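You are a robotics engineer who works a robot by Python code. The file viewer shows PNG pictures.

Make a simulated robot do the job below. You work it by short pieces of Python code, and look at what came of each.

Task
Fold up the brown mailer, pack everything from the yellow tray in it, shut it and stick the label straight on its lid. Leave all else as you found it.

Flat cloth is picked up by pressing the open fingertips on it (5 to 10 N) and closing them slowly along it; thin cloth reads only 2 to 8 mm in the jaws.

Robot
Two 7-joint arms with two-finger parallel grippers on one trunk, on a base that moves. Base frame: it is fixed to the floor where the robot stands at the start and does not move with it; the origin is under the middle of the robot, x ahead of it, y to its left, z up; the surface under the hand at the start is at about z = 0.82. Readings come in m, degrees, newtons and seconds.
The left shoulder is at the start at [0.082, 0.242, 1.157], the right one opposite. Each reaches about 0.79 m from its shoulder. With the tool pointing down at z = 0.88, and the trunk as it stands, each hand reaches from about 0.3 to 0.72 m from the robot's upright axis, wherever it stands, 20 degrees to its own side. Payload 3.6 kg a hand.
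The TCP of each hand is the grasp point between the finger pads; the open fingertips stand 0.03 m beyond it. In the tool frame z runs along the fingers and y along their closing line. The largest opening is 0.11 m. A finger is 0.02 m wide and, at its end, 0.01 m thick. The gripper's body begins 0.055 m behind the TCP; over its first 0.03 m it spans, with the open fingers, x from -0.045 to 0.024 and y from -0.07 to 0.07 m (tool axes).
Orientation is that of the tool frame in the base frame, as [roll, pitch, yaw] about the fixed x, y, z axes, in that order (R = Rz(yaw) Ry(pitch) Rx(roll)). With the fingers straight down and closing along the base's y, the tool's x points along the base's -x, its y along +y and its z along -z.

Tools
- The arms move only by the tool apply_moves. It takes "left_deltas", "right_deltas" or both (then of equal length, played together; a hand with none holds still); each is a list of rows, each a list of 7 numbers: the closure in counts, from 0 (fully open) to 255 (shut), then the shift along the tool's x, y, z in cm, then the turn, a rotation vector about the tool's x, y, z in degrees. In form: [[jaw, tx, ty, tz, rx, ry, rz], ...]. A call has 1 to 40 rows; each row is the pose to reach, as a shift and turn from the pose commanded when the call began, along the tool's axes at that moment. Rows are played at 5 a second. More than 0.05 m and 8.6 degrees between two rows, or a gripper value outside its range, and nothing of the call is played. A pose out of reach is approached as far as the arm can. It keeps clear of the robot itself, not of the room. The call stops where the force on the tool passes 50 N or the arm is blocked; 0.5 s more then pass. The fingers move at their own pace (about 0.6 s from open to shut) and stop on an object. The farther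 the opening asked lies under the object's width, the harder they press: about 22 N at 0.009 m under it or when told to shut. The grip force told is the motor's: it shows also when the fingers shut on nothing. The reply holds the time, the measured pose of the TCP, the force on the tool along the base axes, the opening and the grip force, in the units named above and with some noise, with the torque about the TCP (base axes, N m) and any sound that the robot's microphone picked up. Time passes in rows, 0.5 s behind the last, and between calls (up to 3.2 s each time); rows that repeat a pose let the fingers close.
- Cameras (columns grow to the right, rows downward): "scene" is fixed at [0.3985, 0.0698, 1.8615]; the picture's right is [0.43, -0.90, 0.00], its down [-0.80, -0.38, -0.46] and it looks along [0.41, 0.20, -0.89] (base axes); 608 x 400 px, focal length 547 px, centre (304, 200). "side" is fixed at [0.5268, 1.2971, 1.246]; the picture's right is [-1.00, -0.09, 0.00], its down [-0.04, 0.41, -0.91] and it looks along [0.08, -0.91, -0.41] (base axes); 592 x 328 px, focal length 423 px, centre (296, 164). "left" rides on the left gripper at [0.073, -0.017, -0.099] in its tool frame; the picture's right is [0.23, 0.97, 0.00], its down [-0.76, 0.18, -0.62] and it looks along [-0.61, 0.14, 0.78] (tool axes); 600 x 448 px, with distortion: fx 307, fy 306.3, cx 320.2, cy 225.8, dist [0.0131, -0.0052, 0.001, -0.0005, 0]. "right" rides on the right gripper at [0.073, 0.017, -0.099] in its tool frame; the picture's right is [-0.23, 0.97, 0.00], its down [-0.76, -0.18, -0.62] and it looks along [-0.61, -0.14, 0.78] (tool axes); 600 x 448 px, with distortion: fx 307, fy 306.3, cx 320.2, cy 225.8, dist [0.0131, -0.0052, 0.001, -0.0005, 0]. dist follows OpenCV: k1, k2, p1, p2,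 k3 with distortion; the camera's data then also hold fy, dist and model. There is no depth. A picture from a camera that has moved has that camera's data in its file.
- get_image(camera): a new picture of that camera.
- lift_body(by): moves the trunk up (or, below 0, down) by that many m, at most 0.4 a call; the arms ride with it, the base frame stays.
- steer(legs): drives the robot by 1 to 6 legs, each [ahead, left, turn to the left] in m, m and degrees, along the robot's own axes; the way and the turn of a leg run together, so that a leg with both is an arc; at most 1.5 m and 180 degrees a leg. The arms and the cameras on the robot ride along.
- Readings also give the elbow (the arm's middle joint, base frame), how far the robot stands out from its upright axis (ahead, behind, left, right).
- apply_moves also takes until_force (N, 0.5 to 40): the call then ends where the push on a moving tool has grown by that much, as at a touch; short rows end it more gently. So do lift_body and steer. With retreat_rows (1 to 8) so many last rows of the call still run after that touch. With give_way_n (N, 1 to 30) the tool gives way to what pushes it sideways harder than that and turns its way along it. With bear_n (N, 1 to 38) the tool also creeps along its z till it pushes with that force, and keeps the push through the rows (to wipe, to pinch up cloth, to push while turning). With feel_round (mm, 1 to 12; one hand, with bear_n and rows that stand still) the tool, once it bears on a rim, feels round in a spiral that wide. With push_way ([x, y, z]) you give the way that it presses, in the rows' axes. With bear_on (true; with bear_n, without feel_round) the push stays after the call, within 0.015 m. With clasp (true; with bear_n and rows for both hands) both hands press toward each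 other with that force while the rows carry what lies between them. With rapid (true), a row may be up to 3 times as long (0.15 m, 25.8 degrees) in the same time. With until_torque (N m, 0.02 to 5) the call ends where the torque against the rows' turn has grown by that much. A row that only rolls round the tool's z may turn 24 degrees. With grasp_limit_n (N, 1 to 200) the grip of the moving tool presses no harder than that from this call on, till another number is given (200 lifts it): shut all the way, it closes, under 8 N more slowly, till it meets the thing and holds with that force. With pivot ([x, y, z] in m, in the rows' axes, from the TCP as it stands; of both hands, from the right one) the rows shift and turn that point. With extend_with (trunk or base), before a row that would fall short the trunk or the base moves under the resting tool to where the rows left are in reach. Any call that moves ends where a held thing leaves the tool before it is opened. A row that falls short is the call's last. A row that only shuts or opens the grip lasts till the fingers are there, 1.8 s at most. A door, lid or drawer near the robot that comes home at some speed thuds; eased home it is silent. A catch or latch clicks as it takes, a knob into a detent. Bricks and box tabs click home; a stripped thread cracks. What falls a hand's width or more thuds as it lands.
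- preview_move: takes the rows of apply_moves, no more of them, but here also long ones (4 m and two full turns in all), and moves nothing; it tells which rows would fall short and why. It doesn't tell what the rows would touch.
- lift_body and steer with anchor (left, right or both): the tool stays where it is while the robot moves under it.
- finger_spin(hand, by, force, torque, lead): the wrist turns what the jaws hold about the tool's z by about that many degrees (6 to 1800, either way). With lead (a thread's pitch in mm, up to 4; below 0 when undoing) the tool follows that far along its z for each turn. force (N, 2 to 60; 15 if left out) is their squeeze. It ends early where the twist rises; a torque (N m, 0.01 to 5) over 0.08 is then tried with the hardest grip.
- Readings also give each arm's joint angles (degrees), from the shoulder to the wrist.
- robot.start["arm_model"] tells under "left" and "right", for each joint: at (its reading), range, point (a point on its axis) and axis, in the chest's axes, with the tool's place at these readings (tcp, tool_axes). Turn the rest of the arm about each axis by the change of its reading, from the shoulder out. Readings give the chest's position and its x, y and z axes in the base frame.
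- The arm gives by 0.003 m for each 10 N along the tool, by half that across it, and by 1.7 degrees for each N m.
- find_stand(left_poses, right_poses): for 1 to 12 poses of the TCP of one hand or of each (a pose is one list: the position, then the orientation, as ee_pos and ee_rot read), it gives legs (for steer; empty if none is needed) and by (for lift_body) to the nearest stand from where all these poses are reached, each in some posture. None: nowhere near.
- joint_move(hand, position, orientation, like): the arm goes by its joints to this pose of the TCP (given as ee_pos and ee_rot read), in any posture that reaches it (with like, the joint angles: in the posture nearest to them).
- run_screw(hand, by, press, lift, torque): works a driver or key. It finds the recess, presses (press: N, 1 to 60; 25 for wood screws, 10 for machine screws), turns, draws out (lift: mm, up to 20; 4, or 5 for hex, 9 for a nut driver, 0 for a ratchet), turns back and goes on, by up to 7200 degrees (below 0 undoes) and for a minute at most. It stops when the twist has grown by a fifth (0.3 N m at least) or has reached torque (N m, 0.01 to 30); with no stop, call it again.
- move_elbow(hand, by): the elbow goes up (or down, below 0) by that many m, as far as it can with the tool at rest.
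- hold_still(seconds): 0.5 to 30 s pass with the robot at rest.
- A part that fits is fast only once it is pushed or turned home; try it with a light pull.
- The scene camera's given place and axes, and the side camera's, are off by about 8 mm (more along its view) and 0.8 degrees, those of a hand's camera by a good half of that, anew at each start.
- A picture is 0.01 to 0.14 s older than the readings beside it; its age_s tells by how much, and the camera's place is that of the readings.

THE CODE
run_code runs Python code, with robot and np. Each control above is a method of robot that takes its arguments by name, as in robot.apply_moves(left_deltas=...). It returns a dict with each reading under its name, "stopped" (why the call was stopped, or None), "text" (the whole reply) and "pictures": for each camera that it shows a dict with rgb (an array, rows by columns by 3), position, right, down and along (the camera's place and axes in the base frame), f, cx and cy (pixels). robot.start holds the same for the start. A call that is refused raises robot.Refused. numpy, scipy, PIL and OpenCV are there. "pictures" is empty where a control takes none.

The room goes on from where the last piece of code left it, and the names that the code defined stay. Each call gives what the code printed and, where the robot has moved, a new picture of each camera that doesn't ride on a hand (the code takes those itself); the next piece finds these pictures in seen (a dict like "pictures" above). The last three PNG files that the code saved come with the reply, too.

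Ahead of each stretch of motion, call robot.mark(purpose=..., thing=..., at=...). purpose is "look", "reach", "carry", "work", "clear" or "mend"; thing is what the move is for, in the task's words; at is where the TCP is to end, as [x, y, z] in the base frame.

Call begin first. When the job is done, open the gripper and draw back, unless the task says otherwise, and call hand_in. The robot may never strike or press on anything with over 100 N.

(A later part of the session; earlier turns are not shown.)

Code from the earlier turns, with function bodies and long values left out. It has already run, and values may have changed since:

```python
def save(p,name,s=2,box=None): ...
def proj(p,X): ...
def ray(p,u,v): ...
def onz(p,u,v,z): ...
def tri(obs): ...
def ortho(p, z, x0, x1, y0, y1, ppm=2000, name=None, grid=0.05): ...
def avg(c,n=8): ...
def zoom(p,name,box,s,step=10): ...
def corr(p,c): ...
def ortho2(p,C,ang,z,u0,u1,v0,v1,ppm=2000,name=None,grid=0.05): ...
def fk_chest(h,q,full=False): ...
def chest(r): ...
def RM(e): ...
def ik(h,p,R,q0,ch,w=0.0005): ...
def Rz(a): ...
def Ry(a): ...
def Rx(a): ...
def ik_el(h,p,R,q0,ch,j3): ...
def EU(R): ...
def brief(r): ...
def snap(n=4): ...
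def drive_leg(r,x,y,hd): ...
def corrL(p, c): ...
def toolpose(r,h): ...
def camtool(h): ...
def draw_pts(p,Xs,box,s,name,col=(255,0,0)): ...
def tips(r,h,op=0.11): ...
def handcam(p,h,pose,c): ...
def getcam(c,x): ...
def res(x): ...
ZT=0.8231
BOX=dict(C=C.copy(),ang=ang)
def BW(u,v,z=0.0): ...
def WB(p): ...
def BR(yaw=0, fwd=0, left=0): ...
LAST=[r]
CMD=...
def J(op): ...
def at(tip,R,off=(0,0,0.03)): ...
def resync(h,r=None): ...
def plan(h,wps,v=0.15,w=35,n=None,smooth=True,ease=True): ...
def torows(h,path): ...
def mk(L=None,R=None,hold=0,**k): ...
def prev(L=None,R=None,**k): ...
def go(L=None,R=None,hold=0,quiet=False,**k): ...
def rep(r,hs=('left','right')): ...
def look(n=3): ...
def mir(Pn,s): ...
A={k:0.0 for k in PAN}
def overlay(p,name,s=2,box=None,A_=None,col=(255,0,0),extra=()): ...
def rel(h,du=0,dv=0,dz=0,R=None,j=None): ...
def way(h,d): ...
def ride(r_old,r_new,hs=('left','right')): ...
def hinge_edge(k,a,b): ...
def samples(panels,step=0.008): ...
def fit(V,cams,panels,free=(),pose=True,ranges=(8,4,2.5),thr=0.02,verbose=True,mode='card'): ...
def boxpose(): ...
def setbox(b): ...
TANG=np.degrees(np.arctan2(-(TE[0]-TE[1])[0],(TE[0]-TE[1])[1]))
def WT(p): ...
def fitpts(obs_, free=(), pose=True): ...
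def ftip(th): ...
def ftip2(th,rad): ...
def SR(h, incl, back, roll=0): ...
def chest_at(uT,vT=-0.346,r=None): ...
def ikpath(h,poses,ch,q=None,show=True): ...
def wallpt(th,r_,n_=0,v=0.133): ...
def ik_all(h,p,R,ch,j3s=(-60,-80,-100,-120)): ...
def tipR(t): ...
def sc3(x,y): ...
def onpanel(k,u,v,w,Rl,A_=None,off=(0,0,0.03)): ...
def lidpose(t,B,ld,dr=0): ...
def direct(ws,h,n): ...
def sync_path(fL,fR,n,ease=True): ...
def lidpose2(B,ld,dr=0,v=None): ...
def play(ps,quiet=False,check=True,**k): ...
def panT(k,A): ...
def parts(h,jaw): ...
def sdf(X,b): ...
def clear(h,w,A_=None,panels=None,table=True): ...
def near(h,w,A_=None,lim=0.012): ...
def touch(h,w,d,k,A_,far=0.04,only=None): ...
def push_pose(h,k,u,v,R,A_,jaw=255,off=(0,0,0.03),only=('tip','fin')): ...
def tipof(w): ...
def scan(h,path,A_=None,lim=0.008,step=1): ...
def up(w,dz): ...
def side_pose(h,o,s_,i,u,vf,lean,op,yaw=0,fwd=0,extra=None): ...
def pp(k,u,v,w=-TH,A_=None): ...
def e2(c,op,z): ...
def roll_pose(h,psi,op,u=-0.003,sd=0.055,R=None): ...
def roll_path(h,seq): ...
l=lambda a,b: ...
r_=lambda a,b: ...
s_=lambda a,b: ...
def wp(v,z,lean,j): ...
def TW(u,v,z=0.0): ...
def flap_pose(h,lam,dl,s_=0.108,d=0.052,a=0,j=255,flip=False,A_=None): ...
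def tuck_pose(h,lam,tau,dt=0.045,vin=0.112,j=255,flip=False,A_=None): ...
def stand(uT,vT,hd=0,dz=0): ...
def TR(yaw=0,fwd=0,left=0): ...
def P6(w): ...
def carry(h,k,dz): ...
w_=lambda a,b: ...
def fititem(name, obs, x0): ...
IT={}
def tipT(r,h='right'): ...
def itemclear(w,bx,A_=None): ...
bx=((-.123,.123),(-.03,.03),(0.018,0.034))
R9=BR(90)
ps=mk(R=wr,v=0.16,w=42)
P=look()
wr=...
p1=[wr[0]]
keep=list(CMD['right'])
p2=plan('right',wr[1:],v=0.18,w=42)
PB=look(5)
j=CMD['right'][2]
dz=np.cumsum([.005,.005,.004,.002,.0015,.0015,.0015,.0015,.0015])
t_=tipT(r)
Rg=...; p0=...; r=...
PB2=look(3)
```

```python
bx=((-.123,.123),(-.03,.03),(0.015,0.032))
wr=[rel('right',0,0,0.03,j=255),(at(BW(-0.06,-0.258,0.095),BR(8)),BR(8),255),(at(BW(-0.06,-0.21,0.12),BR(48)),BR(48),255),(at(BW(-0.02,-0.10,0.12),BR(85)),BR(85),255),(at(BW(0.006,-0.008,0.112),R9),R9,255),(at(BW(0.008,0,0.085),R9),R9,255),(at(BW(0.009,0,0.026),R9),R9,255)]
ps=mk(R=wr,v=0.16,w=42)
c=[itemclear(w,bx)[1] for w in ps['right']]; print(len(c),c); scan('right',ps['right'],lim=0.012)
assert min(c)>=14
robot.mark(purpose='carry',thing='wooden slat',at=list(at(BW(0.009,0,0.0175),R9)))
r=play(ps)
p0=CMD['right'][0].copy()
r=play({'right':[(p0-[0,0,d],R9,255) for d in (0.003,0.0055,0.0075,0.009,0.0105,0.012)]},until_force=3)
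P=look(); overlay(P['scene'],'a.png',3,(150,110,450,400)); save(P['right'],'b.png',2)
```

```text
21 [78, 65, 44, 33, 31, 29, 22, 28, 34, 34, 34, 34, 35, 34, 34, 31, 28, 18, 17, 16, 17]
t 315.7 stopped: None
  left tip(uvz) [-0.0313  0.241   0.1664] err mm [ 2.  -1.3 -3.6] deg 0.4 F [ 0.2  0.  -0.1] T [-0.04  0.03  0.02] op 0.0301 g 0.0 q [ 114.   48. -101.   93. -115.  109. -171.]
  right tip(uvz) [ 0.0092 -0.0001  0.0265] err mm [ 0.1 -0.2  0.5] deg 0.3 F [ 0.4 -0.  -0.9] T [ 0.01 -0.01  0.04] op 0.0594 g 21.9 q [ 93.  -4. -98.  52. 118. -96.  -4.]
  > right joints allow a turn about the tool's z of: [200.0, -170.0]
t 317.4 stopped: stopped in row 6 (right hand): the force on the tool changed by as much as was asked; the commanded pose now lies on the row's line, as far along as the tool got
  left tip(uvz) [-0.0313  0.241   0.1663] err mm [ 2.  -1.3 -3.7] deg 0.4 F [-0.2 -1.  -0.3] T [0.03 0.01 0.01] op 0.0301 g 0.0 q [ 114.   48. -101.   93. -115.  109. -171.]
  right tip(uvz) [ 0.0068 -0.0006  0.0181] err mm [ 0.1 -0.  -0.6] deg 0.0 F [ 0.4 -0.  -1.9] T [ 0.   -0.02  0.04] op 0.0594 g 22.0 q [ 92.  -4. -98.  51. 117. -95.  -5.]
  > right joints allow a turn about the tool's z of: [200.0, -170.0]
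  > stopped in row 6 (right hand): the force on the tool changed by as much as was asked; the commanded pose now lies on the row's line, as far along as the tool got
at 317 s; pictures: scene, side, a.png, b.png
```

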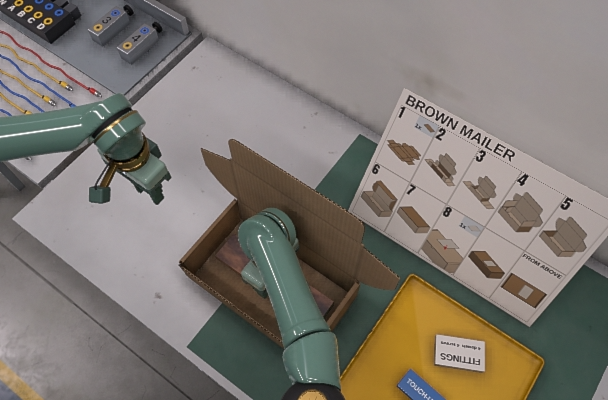

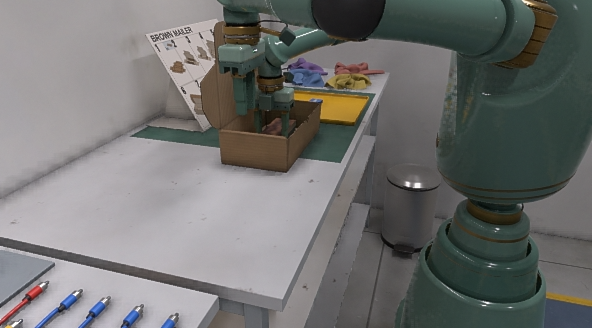

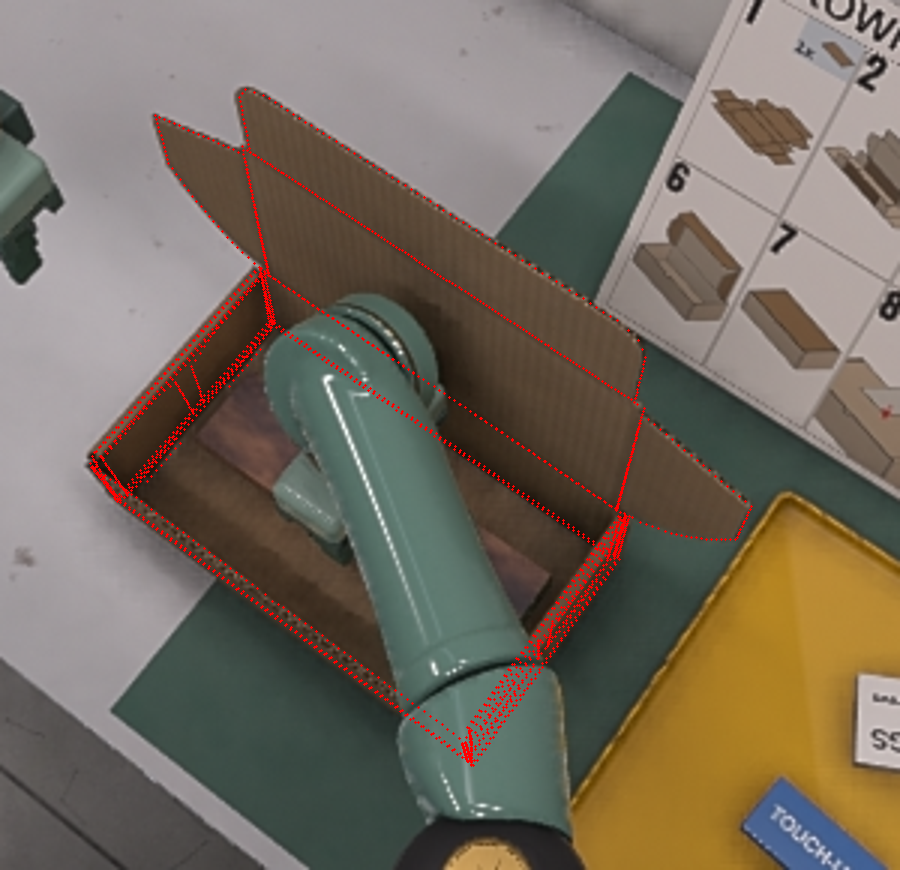

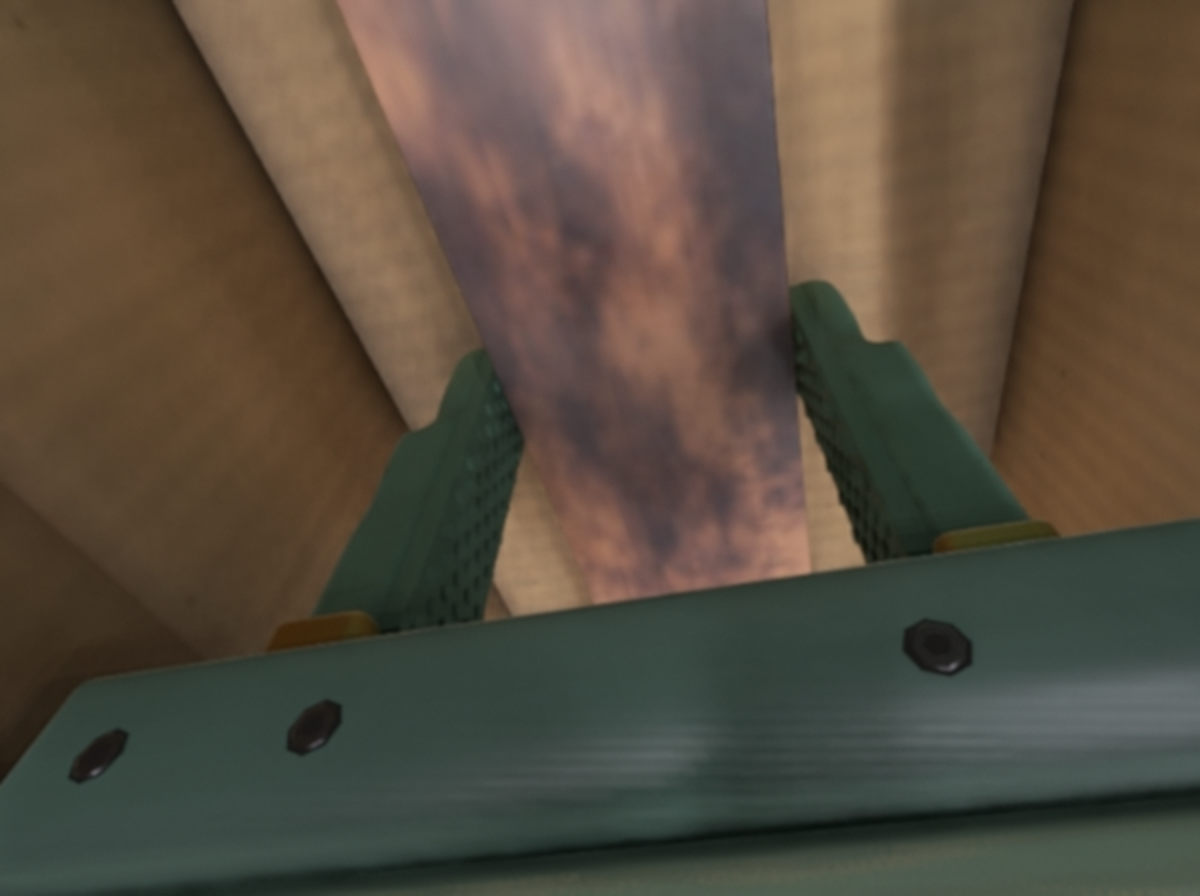

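```python
x=IT['fit']; Rg=TR(x[2]+90)
w1=rel('right',0,0,-0.0005,j=J(0.072))
wr=[rel('right',-0.002,0,0.08,j=J(0.075)),(at(BW(-0.005,-0.10,0.118),BR(93)),BR(93),J(0.075)),(at(BW(0.0,-0.235,0.11),BR(103)),BR(103),J(0.076)),(at(TW(0.28,-0.875,0.075),TR(114)),TR(114),J(0.076)),(at(TW(x[0],x[1],0.034),Rg),Rg,J(0.076))]
keep=list(CMD['right']); CMD['right']=list(w1); p2=plan('right',wr,v=0.18,w=42); CMD['right']=keep
scan('right',[w1]+p2,lim=0.012)
robot.mark(purpose='reach',thing='FITTINGS box in the yellow tray',at=list(at(TW(x[0],x[1],0.007),Rg)))
r=play({'right':[w1]+p2})
print(tipT(r)); PB=look(3)
def itempoly(x,z=None): return [TW(*(np.array([x[0],x[1],0])+Rz(x[2])@[a*x[3]/2,b*x[4]/2,0])[:2],z or x[5]) for a,b in [(1,1),(1,-1),(-1,-1),(-1,1)]]
overlay(PB['right'],'b.png',2,extra=[itempoly(IT['fit']),itempoly(IT['wax'])])
```

```text
t 321.7 stopped: None
  left tip(uvz) [-0.0312  0.241   0.1664] err mm [ 2.1 -1.3 -3.6] deg 0.4 F [-0.   0.1  0.8] T [0.01 0.01 0.01] op 0.0301 g 0.0 q [ 114.   48. -101.   93. -115.  109. -171.]
  right tip(uvz) [ 0.099  -0.3667  0.0313] err mm [-0.5 -1.1 -0.1] deg 0.1 F [ 0.3 -0.1  0.3] T [-0.07 -0.02  0.  ] op 0.0756 g 0.0 q [  89.   25.  -81.   33.  112. -102.  -77.]
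  > right joints allow a turn about the tool's z of: [250.0, -90.0]
[ 0.3024 -0.9048  0.0339]
at 322 s; pictures: scene, side, b.png
```

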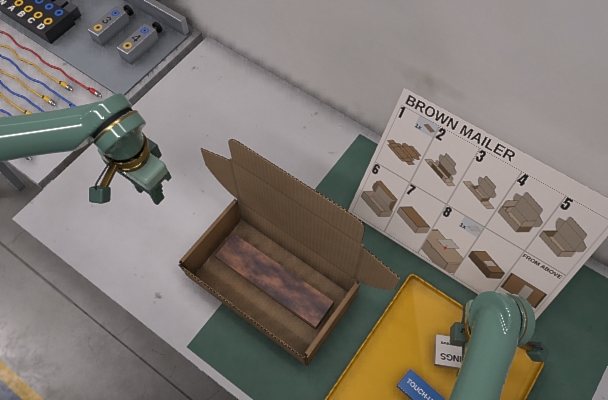

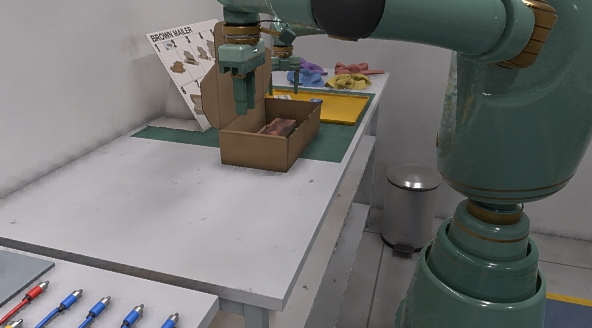

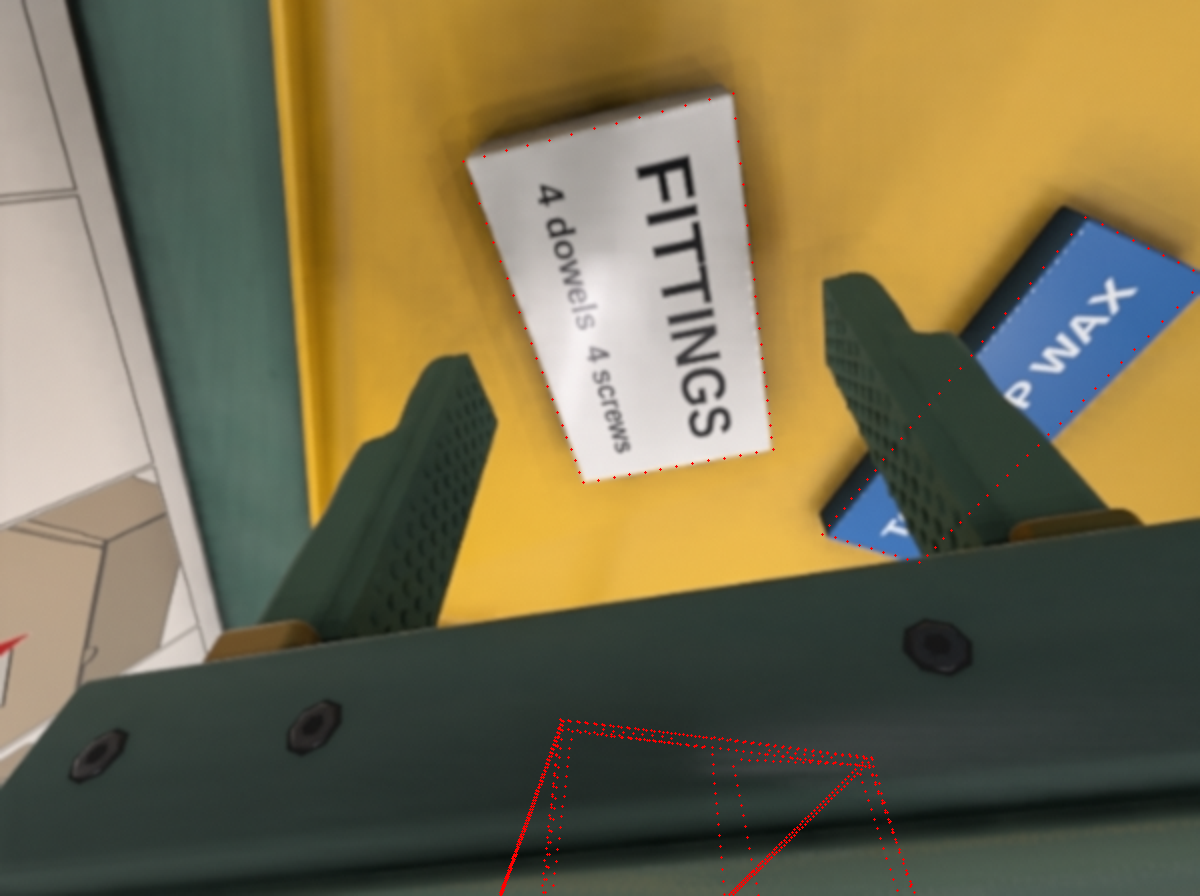

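```python
wg=(at(TW(x[0],x[1]+0.0005,0.007),Rg),Rg,J(0.068))
path=plan('right',[wg],v=0.06); path+=[(wg[0],Rg,255)]
r=play({'right':path}); print(tipT(r))
assert 0.05<r['right_opening']<0.058
bx=((-.046,.046),(-.028,.028),(0.018,0.034))
wr=[rel('right',-0.003,0,0.035,j=255),(at(BW(0.035,-0.30,0.095),BR(108)),BR(108),255),(at(BW(0.0,-0.19,0.115),BR(97)),BR(97),255),(at(BW(0.002,-0.03,0.108),R9),R9,255),(at(BW(0.006,0.04,0.075),R9),R9,255),(at(BW(0.008,0.048,0.043),R9),R9,255)]
ps=mk(R=wr,v=0.18,w=42)
c=[itemclear(w,bx)[1] for w in ps['right']]; print(len(c),c); scan('right',ps['right'],lim=0.013)
assert min(c)>=14 and min(min(clear('right',w).values()) for w in ps['right'])>0.009
robot.mark(purpose='carry',thing='FITTINGS box',at=list(at(BW(0.008,0.048,0.035),R9)))
r=play(ps)
p0=CMD['right'][0].copy()
r=play({'right':[(p0-[0,0,d],R9,255) for d in (0.003,0.0055,0.0075,0.009,0.0105,0.012)]},until_force=2.5)
P=look(); save(P['right'],'b.png',2)
```

```text
t 323.7 stopped: None
  left tip(uvz) [-0.0313  0.2408  0.1664] err mm [ 2.  -1.5 -3.6] deg 0.4 F [ 0.  -0.1  0. ] T [-0.01  0.03  0.02] op 0.0301 g 0.1 q [ 114.   48. -101.   93. -115.  109. -171.]
  right tip(uvz) [ 0.0994 -0.3654  0.0063] err mm [ 0.  -0.2  1.9] deg 0.4 F [0.1 0.4 0.5] T [-0.03  0.01 -0.01] op 0.054 g 21.6 q [ 87.  22. -80.  29. 110. -98. -81.]
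  > right joints allow a turn about the tool's z of: [260.0, -90.0]
[ 0.3029 -0.9035  0.0089]
17 [143, 130, 108, 83, 64, 50, 44, 27, 27, 27, 25, 40, 52, 51, 49, 47, 39]
t 327.7 stopped: None
  left tip(uvz) [-0.0314  0.2409  0.1665] err mm [ 1.9 -1.4 -3.5] deg 0.4 F [-0.7  0.8  0.3] T [ 0.    0.   -0.03] op 0.0301 g 0.0 q [ 114.   48. -101.   93. -115.  109. -171.]
  right tip(uvz) [0.0087 0.0485 0.0421] err mm [ 0.5  0.5 -0.9] deg 0.3 F [ 0.4  0.5 -0.2] T [-0.03 -0.01  0.02] op 0.054 g 21.9 q [  93.  -16.  -95.   35.  119. -100.   -7.]
  > right joints allow a turn about the tool's z of: [190.0, -160.0]
t 329.1 stopped: stopped in row 5 (right hand): the force on the tool changed by as much as was asked; the commanded pose now lies on the row's line, as far along as the tool got
  left tip(uvz) [-0.0315  0.2412  0.1663] err mm [ 1.9 -1.1 -3.7] deg 0.4 F [ 0.9 -0.5 -0.2] T [-0.03 -0.01  0.01] op 0.0301 g 0.1 q [ 114.   48. -101.   93. -115.  109. -171.]
  right tip(uvz) [0.0081 0.0488 0.035 ] err mm [0. 0. 0.] deg 0.0 F [ 0.3 -0.3 -0.8] T [ 0.02  0.01 -0.01] op 0.054 g 21.9 q [ 92. -17. -95.  34. 118. -99.  -8.]
  > right joints allow a turn about the tool's z of: [190.0, -160.0]
  > stopped in row 5 (right hand): the force on the tool changed by as much as was asked; the commanded pose now lies on the row's line, as far along as the tool got
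at 329 s; pictures: scene, side, b.png
```

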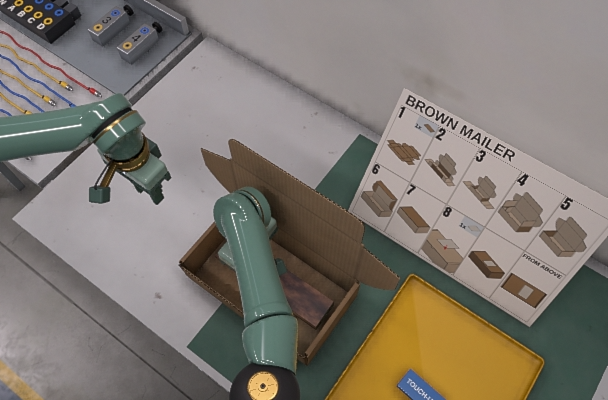

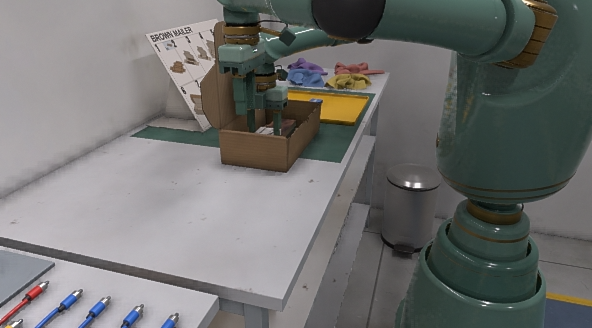

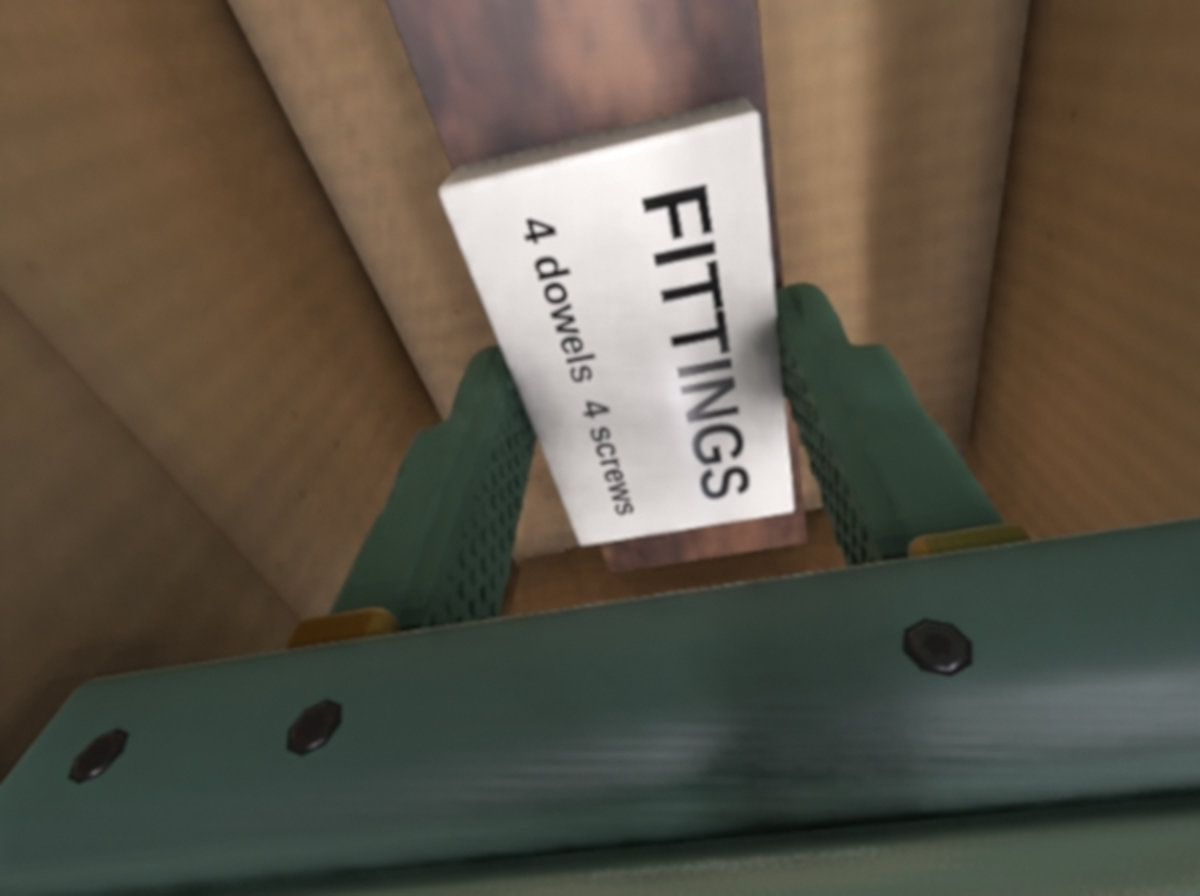

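```python
x=IT['wax']; Rg=TR(x[2]+90)
w1=rel('right',0,0,-0.0005,j=J(0.066))
wg=(at(TW(x[0],x[1],0.0065),Rg),Rg,J(0.056))
wr=[rel('right',-0.002,-0.004,0.04,j=J(0.066)),(at(BW(-0.003,-0.08,0.112),R9),R9,J(0.064)),(at(BW(-0.008,-0.235,0.105),BR(86)),BR(86),J(0.06)),(at(TW(x[0],x[1]+0.012,0.055),Rg),Rg,J(0.06)),(at(TW(x[0],x[1],0.025),Rg),Rg,J(0.058)),wg]
keep=list(CMD['right']); CMD['right']=list(w1); p2=plan('right',wr,v=0.17,w=42); CMD['right']=keep
scan('right',[w1]+p2,lim=0.012)
robot.mark(purpose='reach',thing='TOUCH-UP WAX in the yellow tray',at=list(wg[0]))
r=play({'right':[w1]+p2+[(wg[0],Rg,255)]}); print(tipT(r))
Pa=look(1); save(Pa['right'],'a.png',1.5)
assert 0.034<r['right_opening']<0.043 and not r['stopped']
bx=((-.056,.056),(-.02,.02),(0.02,0.034))
wr=[rel('right',0,0,0.035,j=255),(at(BW(-0.005,-0.30,0.10),BR(85)),BR(85),255),(at(BW(0.0,-0.19,0.116),BR(88)),BR(88),255),(at(BW(0.005,-0.075,0.108),R9),R9,255),(at(BW(0.007,-0.06,0.075),R9),R9,255),(at(BW(0.008,-0.06,0.043),R9),R9,255)]
ps=mk(R=wr,v=0.18,w=42)
c=[itemclear(w,bx)[1] for w in ps['right']]; print(len(c),c); scan('right',ps['right'],lim=0.013)
assert min(c)>=14
robot.mark(purpose='carry',thing='TOUCH-UP WAX',at=list(at(BW(0.008,-0.06,0.035),R9)))
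r=play(ps)
p0=CMD['right'][0].copy()
r=play({'right':[(p0-[0,0,d],R9,255) for d in (0.003,0.0055,0.0075,0.009,0.0105,0.012,0.0135)]},until_force=2.5)
P=look(); save(P['right'],'b.png',2)
```

```text
row 17 [-0.003 -0.358  0.004] tip+/table:7 tip-/table:7
t 334.2 stopped: None
  left tip(uvz) [-0.0314  0.2408  0.1664] err mm [ 1.9 -1.5 -3.6] deg 0.4 F [ 0.  -0.1  0.5] T [-0.01  0.02  0.02] op 0.0301 g 0.0 q [ 114.   48. -101.   93. -115.  108. -171.]
  right tip(uvz) [-0.0031 -0.3578  0.0061] err mm [0.5 0.1 2.2] deg 0.5 F [ 0.8 -0.6  0.7] T [ 0.03 -0.04 -0.02] op 0.0387 g 21.5 q [ 86.  48. -88.  80. 112. -96. -21.]
  > right joints allow a turn about the tool's z of: [200.0, -150.0]
[ 0.2004 -0.8956  0.0087]
14 [150, 137, 114, 88, 71, 49, 29, 28, 27, 25, 22, 21, 24, 24]
t 337.5 stopped: None
  left tip(uvz) [-0.0313  0.241   0.1665] err mm [ 2.  -1.3 -3.5] deg 0.4 F [1.4 0.2 0. ] T [-0.01 -0.    0.  ] op 0.0301 g 0.0 q [ 114.   48. -101.   93. -115.  108. -171.]
  right tip(uvz) [ 0.0081 -0.0591  0.0434] err mm [0.2 0.9 0.4] deg 0.3 F [-0.4 -0.1 -0.7] T [ 0.06  0.02 -0.01] op 0.0387 g 22.0 q [  93.    8.  -92.   65.  116. -101.   -0.]
  > right joints allow a turn about the tool's z of: [200.0, -180.0]
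t 339.2 stopped: stopped in row 6 (right hand): the force on the tool changed by as much as was asked; the commanded pose now lies on the row's line, as far along as the tool got
  left tip(uvz) [-0.0315  0.241   0.1664] err mm [ 1.8 -1.4 -3.6] deg 0.4 F [-0.5  0.3  0.4] T [ 0.01 -0.02  0.  ] op 0.0301 g 0.1 q [ 114.   48. -101.   93. -115.  108. -171.]
  right tip(uvz) [ 0.0082 -0.0611  0.0347] err mm [0. 0. 0.] deg 0.0 F [-0.3  0.3  0.4] T [-0.02 -0.01  0.01] op 0.0387 g 22.0 q [  92.    7.  -92.   64.  115. -101.   -1.]
  > right joints allow a turn about the tool's z of: [200.0, -170.0]
  > stopped in row 6 (right hand): the force on the tool changed by as much as was asked; the commanded pose now lies on the row's line, as far along as the tool got
at 339 s; pictures: scene, side, a.png, b.png
```

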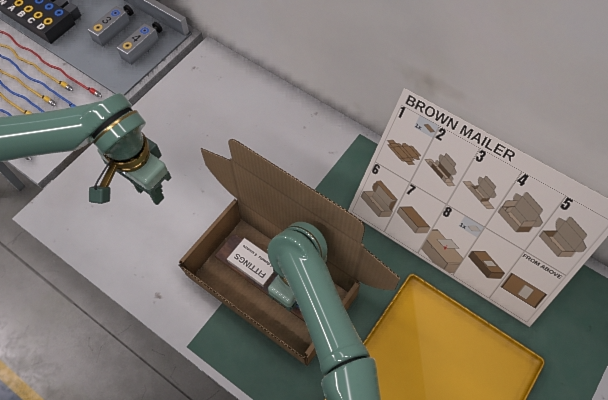

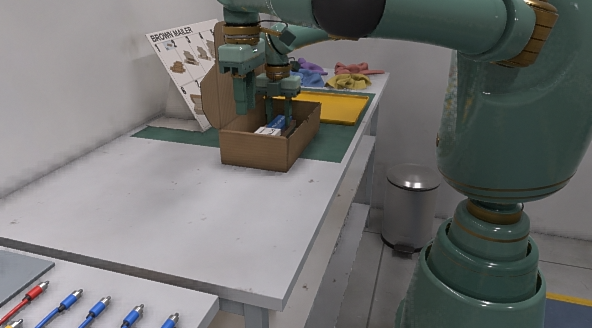

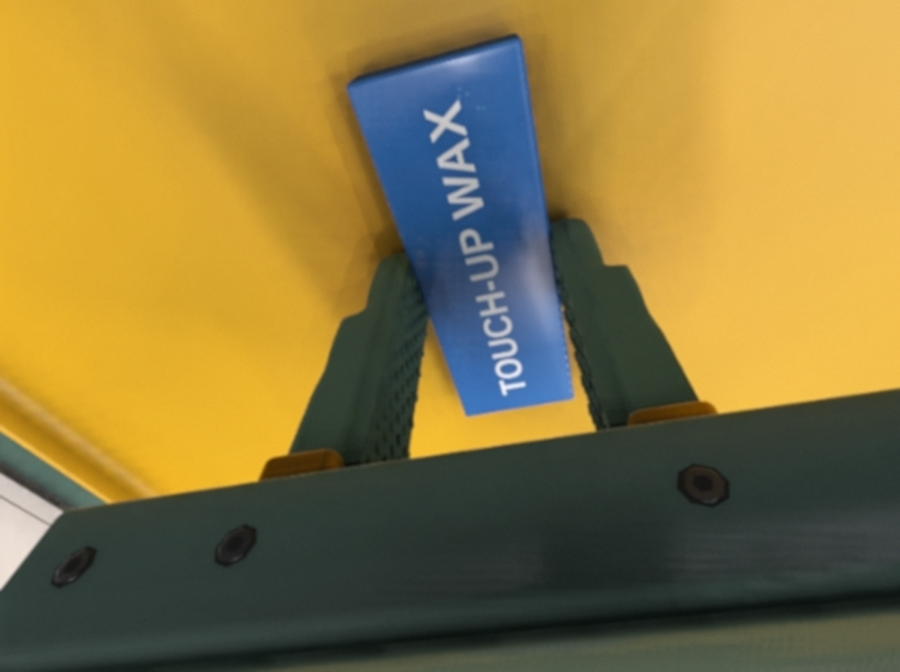

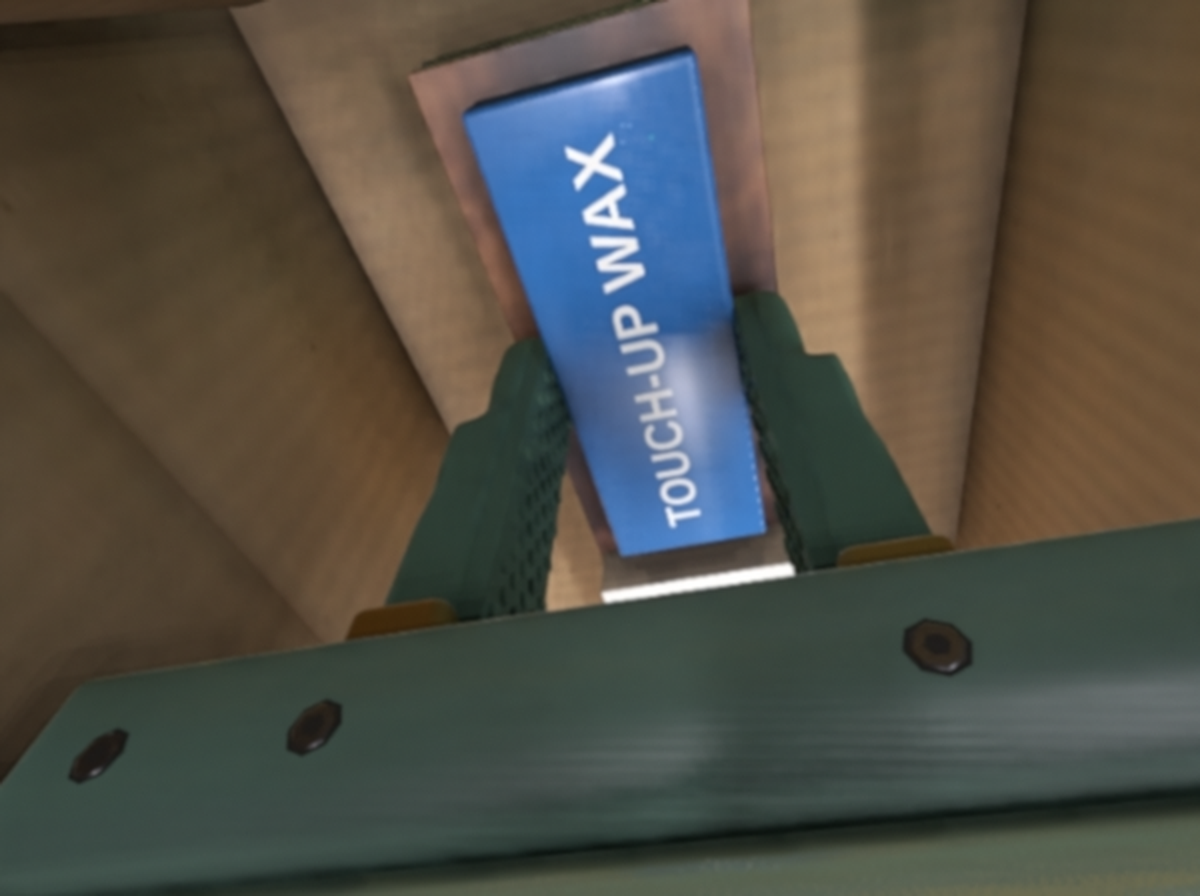

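```python
ch=chest(LAST[0]); print(WT(ch[0]),WB(ch[0]))
fit(P,['scene','side'],['B','lid','tuck','dL','dR','oR','oL'],free=('B',),pose=True)
def fkw(h,q,ch):
    p,R=fk_chest(h,q); return ch[0]+ch[1]@p,ch[1]@R
seqf=[(0,0),(0,30),(0,60),(0,95),(18,94),(36,93),(52,92)]
for h in ['left','right']:
    print(h); qs=ikpath(h,[flap_pose(h,*x) for x in seqf],ch,q=np.array([105,10,-92,40,135,-120,-30]))
    for x in seqf:
        A_={**A,'lid':x[0],'dL':x[1],'dR':x[1]}; w=flap_pose(h,*x,j=J(0.003)); print('  ',x,tipof(w),near(h,w,A_,0.015))
q0=np.array(LAST[0]['left_joint angles'])
tg=(at(BW(0.0,0.36,0.28),BR(-60)),BR(-60))
q1,e=ik('left',*tg,np.array([115,45,-100,80,135,-110,0]),ch); print(q1,e)
for t in np.linspace(0,1,9):
    p,R=fkw('left',q0+(q1-q0)*t,ch); print(np.round(WB(p),2),np.round(Rz(-BOX['ang'])@R[:,2],2))
```

```text
[-0.29551256 -0.57032895  0.3423    ] [-0.50000331 -0.03411873  0.3397    ]
fit [0.6796 0.2678] -11.68 {'B': np.float64(89.2)} n 191 inl 138
left
[ 108.   20.  -92.   46.  136. -119.  -24.] 0.0 el [-0.18  0.29  0.38]
[ 112.   26. -100.   60.  140. -113.   10.] 0.0 el [-0.19  0.32  0.4 ]
[ 117.   26. -108.   67.  142. -106.   42.] 0.0 el [-0.2   0.32  0.42]
[ 122.   22. -116.   69.  147.  -99.   76.] 0.0 el [-0.2   0.3   0.44]
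[ 124.   35. -115.  101.  115.  -81.   92.] 0.0 el [-0.23  0.36  0.44]
[ 118.   42. -115.  122.   81.  -80.  115.] 0.0 el [-0.24  0.4   0.4 ]
[ 107.   43. -118.  132.   52.  -92.  135.] 0.0 el [-0.24  0.4   0.35]
   (0, 0) [0.085 0.19  0.19 ] tip-/dL:0 tip+/dL:0 fin-/dL:1 fin+/dL:1 box/tuck:12
   (0, 30) [0.059 0.183 0.19 ] tip+/dL:0 tip-/dL:0 fin+/dL:1 fin-/dL:1 box/tuck:11
   (0, 60) [0.04  0.164 0.19 ] tip-/dL:0 tip+/dL:0 fin+/dL:1 fin-/dL:1 box/tuck:9
   (0, 95) [0.033 0.133 0.19 ] tip+/dL:0 tip-/dL:0 fin+/dL:1 fin-/dL:1 box/tuck:4
   (18, 94) [0.002 0.134 0.169] tip+/dL:0 tip-/dL:0 fin+/dL:1 fin-/dL:1 box/tuck:4
   (36, 93) [-0.022  0.135  0.14 ] tip+/dL:0 tip-/dL:0 fin+/dL:1 fin-/dL:1 box/tuck:5
   (52, 92) [-0.034  0.136  0.109] tip+/dL:0 tip-/dL:0 fin+/dL:1 fin-/dL:1 box/tuck:5
right
[ 108.   12.  -93.   43.  137. -118.  -19.] 0.0 el [-0.17 -0.31  0.38]
[ 113.   18. -101.   57.  141. -112.   15.] 0.0 el [-0.18 -0.34  0.4 ]
[ 117.   17. -108.   64.  144. -105.   46.] 0.0 el [-0.19 -0.34  0.42]
[ 121.   12. -117.   64.  150.  -99.   79.] 0.0 el [-0.19 -0.32  0.44]
[ 125.   24. -116.   97.  118.  -79.   97.] 0.0 el [-0.21 -0.38  0.45]
[ 121.   28. -117.  118.   84.  -80.  125.] 0.0 el [-0.21 -0.4   0.43]
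[ 112.   26. -122.  127.   60.  -96.  148.] 0.0 el [-0.19 -0.39  0.38]
   (0, 0) [ 0.085 -0.19   0.19 ] tip-/dR:0 tip+/dR:0 fin-/dR:1 fin+/dR:1 box/tuck:12
   (0, 30) [ 0.059 -0.183  0.19 ] tip-/dR:0 tip+/dR:0 fin-/dR:1 fin+/dR:1 box/tuck:11
   (0, 60) [ 0.04  -0.164  0.19 ] tip-/dR:0 tip+/dR:0 fin-/dR:1 fin+/dR:1 box/tuck:9
   (0, 95) [ 0.033 -0.133  0.19 ] tip-/dR:0 tip+/dR:0 fin-/dR:1 fin+/dR:1 box/tuck:4
   (18, 94) [ 0.002 -0.134  0.169] tip-/dR:0 tip+/dR:0 fin-/dR:1 fin+/dR:1 box/tuck:4
   (36, 93) [-0.022 -0.135  0.14 ] tip-/dR:0 tip+/dR:0 fin-/dR:1 fin+/dR:1 box/tuck:5
   (52, 92) [-0.034 -0.136  0.109] tip-/dR:0 tip+/dR:0 fin-/dR:1 fin+/dR:1 box/tuck:5
[ 126.71917735   48.08430571 -104.87178257   67.54939679  149.67962126 -127.37038655    3.75508865] 4.5123538440366906e-05
[-0.03  0.24  0.2 ] [ 0. -0. -1.]
[-0.    0.16  0.24] [ 0.1  -0.5  -0.86]
[0.05 0.11 0.33] [ 0.32 -0.82 -0.47]
[0.11 0.14 0.42] [ 0.64 -0.77 -0.06]
[0.17 0.22 0.46] [ 0.92 -0.39  0.08]
[0.19 0.32 0.43] [ 0.99  0.04 -0.15]
[0.15 0.37 0.36] [ 0.78  0.23 -0.58]
[0.08 0.38 0.31] [ 0.4   0.16 -0.9 ]
[-0.    0.36  0.31] [-0.  0. -1.]
at 339 s; pictures: none, as the robot has not moved
```

```python
FP=dict(s_=0.108,d=0.056,a=4)
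gR=flap_pose('right',0,0,j=J(0.03),**FP); preR=(gR[0]-gR[1]@[0,0,0.04],gR[1],J(0.03))
w1=rel('right',0,0,0,j=J(0.052))
wr=[rel('right',-0.002,0,0.04,j=J(0.052)),(at(BW(-0.005,-0.10,0.135),R9),R9,J(0.045)),(at(BW(0.02,-0.19,0.225),R9),R9,J(0.035)),(preR[0]+[0,0,0.012]+Rz(BOX['ang'])@[-0.025,-0.002,0],preR[1],preR[2]),preR]
RL=BR(28); wl=[(at(BW(-0.05,0.38,0.22),RL),RL,J(0.03))]
keep=list(CMD['right']); CMD['right']=list(w1); ps=mk(wl,wr,v=0.16); CMD['right']=keep
ps['right']=[w1]+ps['right']; ps['left']=[tuple(CMD['left'])]+ps['left']
scan('right',ps['right'],lim=0.012)
robot.mark(purpose='reach',thing='dust flaps of the mailer',at=list(gR[0]))
r=play(ps)
ch=chest(r); q0=np.array(r['left_joint angles'])
Rt=BR(-75); tg=(at(BW(0.03,0.33,0.265),Rt),Rt)
q1,e=ik('left',*tg,np.array([115,40,-95,70,135,-120,-10]),ch); print(q1,e)
for t in np.linspace(0,1,9):
    p,R=fkw('left',q0+(q1-q0)*t,ch); print(np.round(WB(p),2),np.round(Rz(-BOX['ang'])@R[:,2],2),near('left',(p,R,J(0.03)),lim=0.06)[:40])
P=look(); overlay(P['right'],'b.png',2)
```

```text
t 343.1 stopped: None
  left tip(uvz) [-0.0472  0.38    0.2174] err mm [ 2.7  0.2 -2.6] deg 0.7 F [0.3 0.1 0.8] T [ 0.04  0.02 -0.03] op 0.0301 g 0.2 q [ 123.   61. -105.   86. -119.  119. -169.]
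  right tip(uvz) [ 0.0871 -0.1955  0.2308] err mm [2.  1.3 1.3] deg 0.2 F [-0.6 -0.  -1.1] T [0.01 0.   0.02] op 0.0305 g 0.2 q [ 109.   12.  -84.   39.  138. -126.  -18.]
  > left joints allow a turn about the tool's z of: [0.0, -360.0]
  > right joints allow a turn about the tool's z of: [200.0, -170.0]
[ 119.21393531   41.77890801  -96.57956091   60.91622249  145.71788773 -128.65598216   -9.68787085] 3.003649540514959e-05
[-0.05  0.38  0.25] [ 0.   -0.01 -1.  ] 
[0.01 0.29 0.28] [ 0.24 -0.44 -0.87] 
[0.07 0.23 0.36] [ 0.49 -0.74 -0.47] 
[0.13 0.24 0.46] [ 0.74 -0.67 -0.01] 
[0.17 0.3  0.5 ] [ 0.94 -0.29  0.17] 
[0.19 0.37 0.46] [ 0.99  0.11 -0.07] 
[0.17 0.4  0.38] [ 0.8   0.27 -0.53] 
[0.1  0.37 0.31] [ 0.42  0.16 -0.89] 
[0.03 0.33 0.3 ] [-0.  0. -1.]
at 343 s; pictures: scene, side, b.png
```

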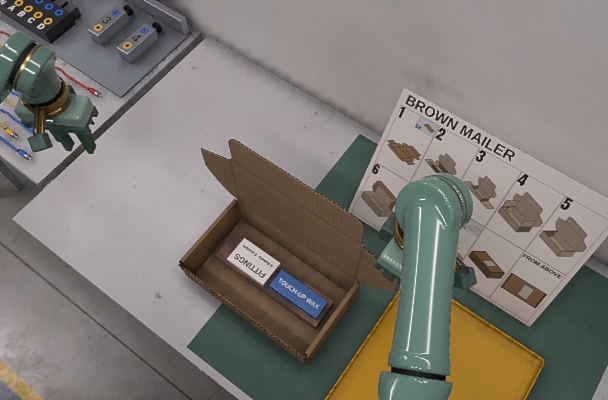

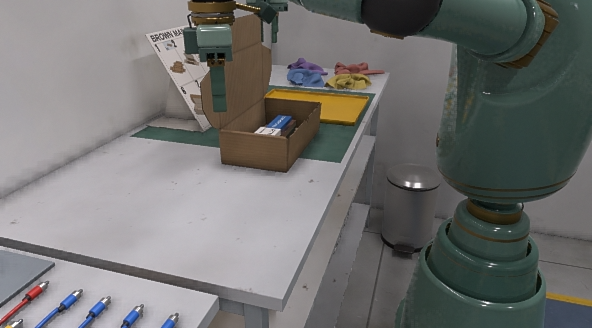

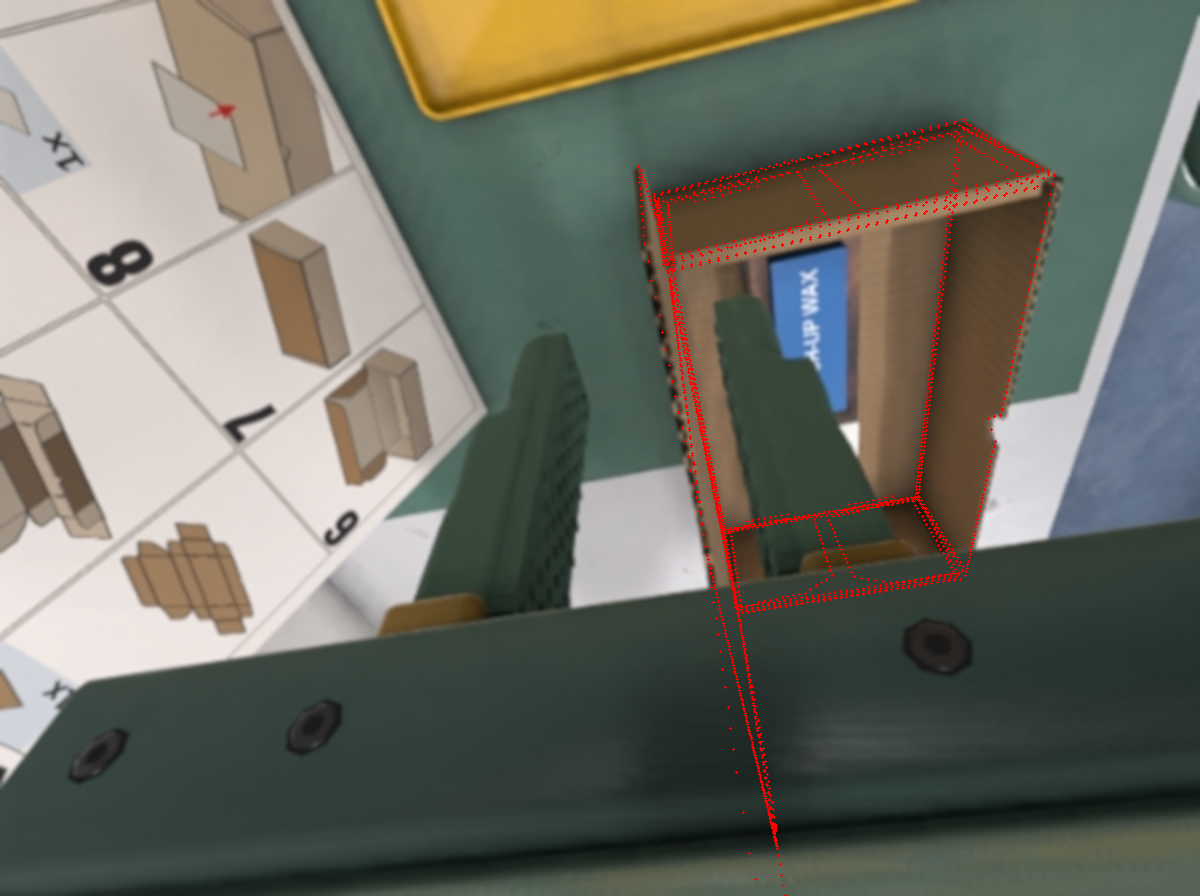

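```python
gL=flap_pose('left',0,0,j=J(0.03),**FP)
robot.mark(purpose='reach',thing='left dust flap of the mailer',at=list(gL[0]))
try:
    r=robot.joint_move(hand='left',position=[float(a) for a in tg[0]],orientation=[float(a) for a in EU(tg[1])],like=[float(a) for a in q1])
    LAST[0]=r; CMD['left'][0]=tg[0].copy(); CMD['left'][1]=tg[1]; rep(r)
except robot.Refused as e: print('refused',e)
```

```text
t 349.7 stopped: None
  left tip(uvz) [0.0292 0.3293 0.265 ] err mm [-0.7 -0.7  0. ] deg 0.2 F [ 0.5 -0.1 -0.1] T [-0.04 -0.01  0.02] op 0.0301 g 0.0 q [ 120.   42.  -97.   61.  146. -129.  -10.]
  right tip(uvz) [ 0.0853 -0.1941  0.23  ] err mm [0.2 2.7 0.5] deg 0.2 F [ 0.3  0.3 -0.4] T [ 0.02  0.01 -0.02] op 0.0305 g 0.0 q [ 110.   13.  -86.   39.  140. -126.  -18.]
at 350 s; pictures: scene, side
```

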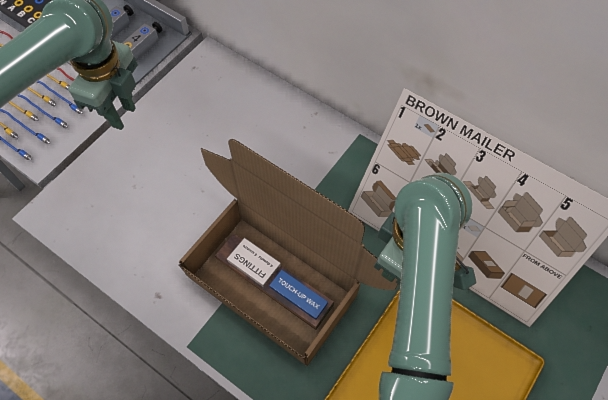

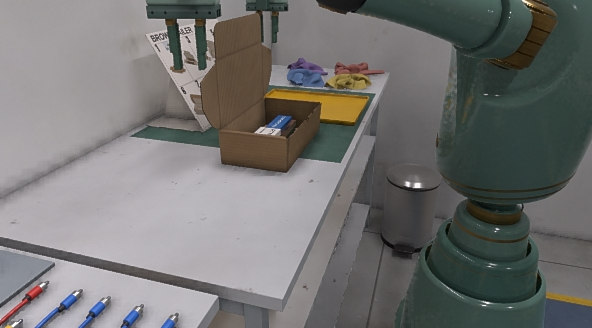

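```python
P=look(5)
fit(P,['scene','side','left','right'],['B','lid','tuck','dL','dR','oR','oL','F'],free=('B','F','lid'),pose=True,ranges=(3,2,1.5))
overlay(P['left'],'a.png',2); overlay(P['right'],'b.png',2); overlay(P['scene'],'c.png',3,(150,110,450,400))
```

```text
fit [0.6785 0.2685] -11.81 {'B': np.float64(88.9), 'F': np.float64(85.1), 'lid': np.float64(0.2)} n 378 inl 315
at 350 s; pictures: a.png, b.png, c.png
```

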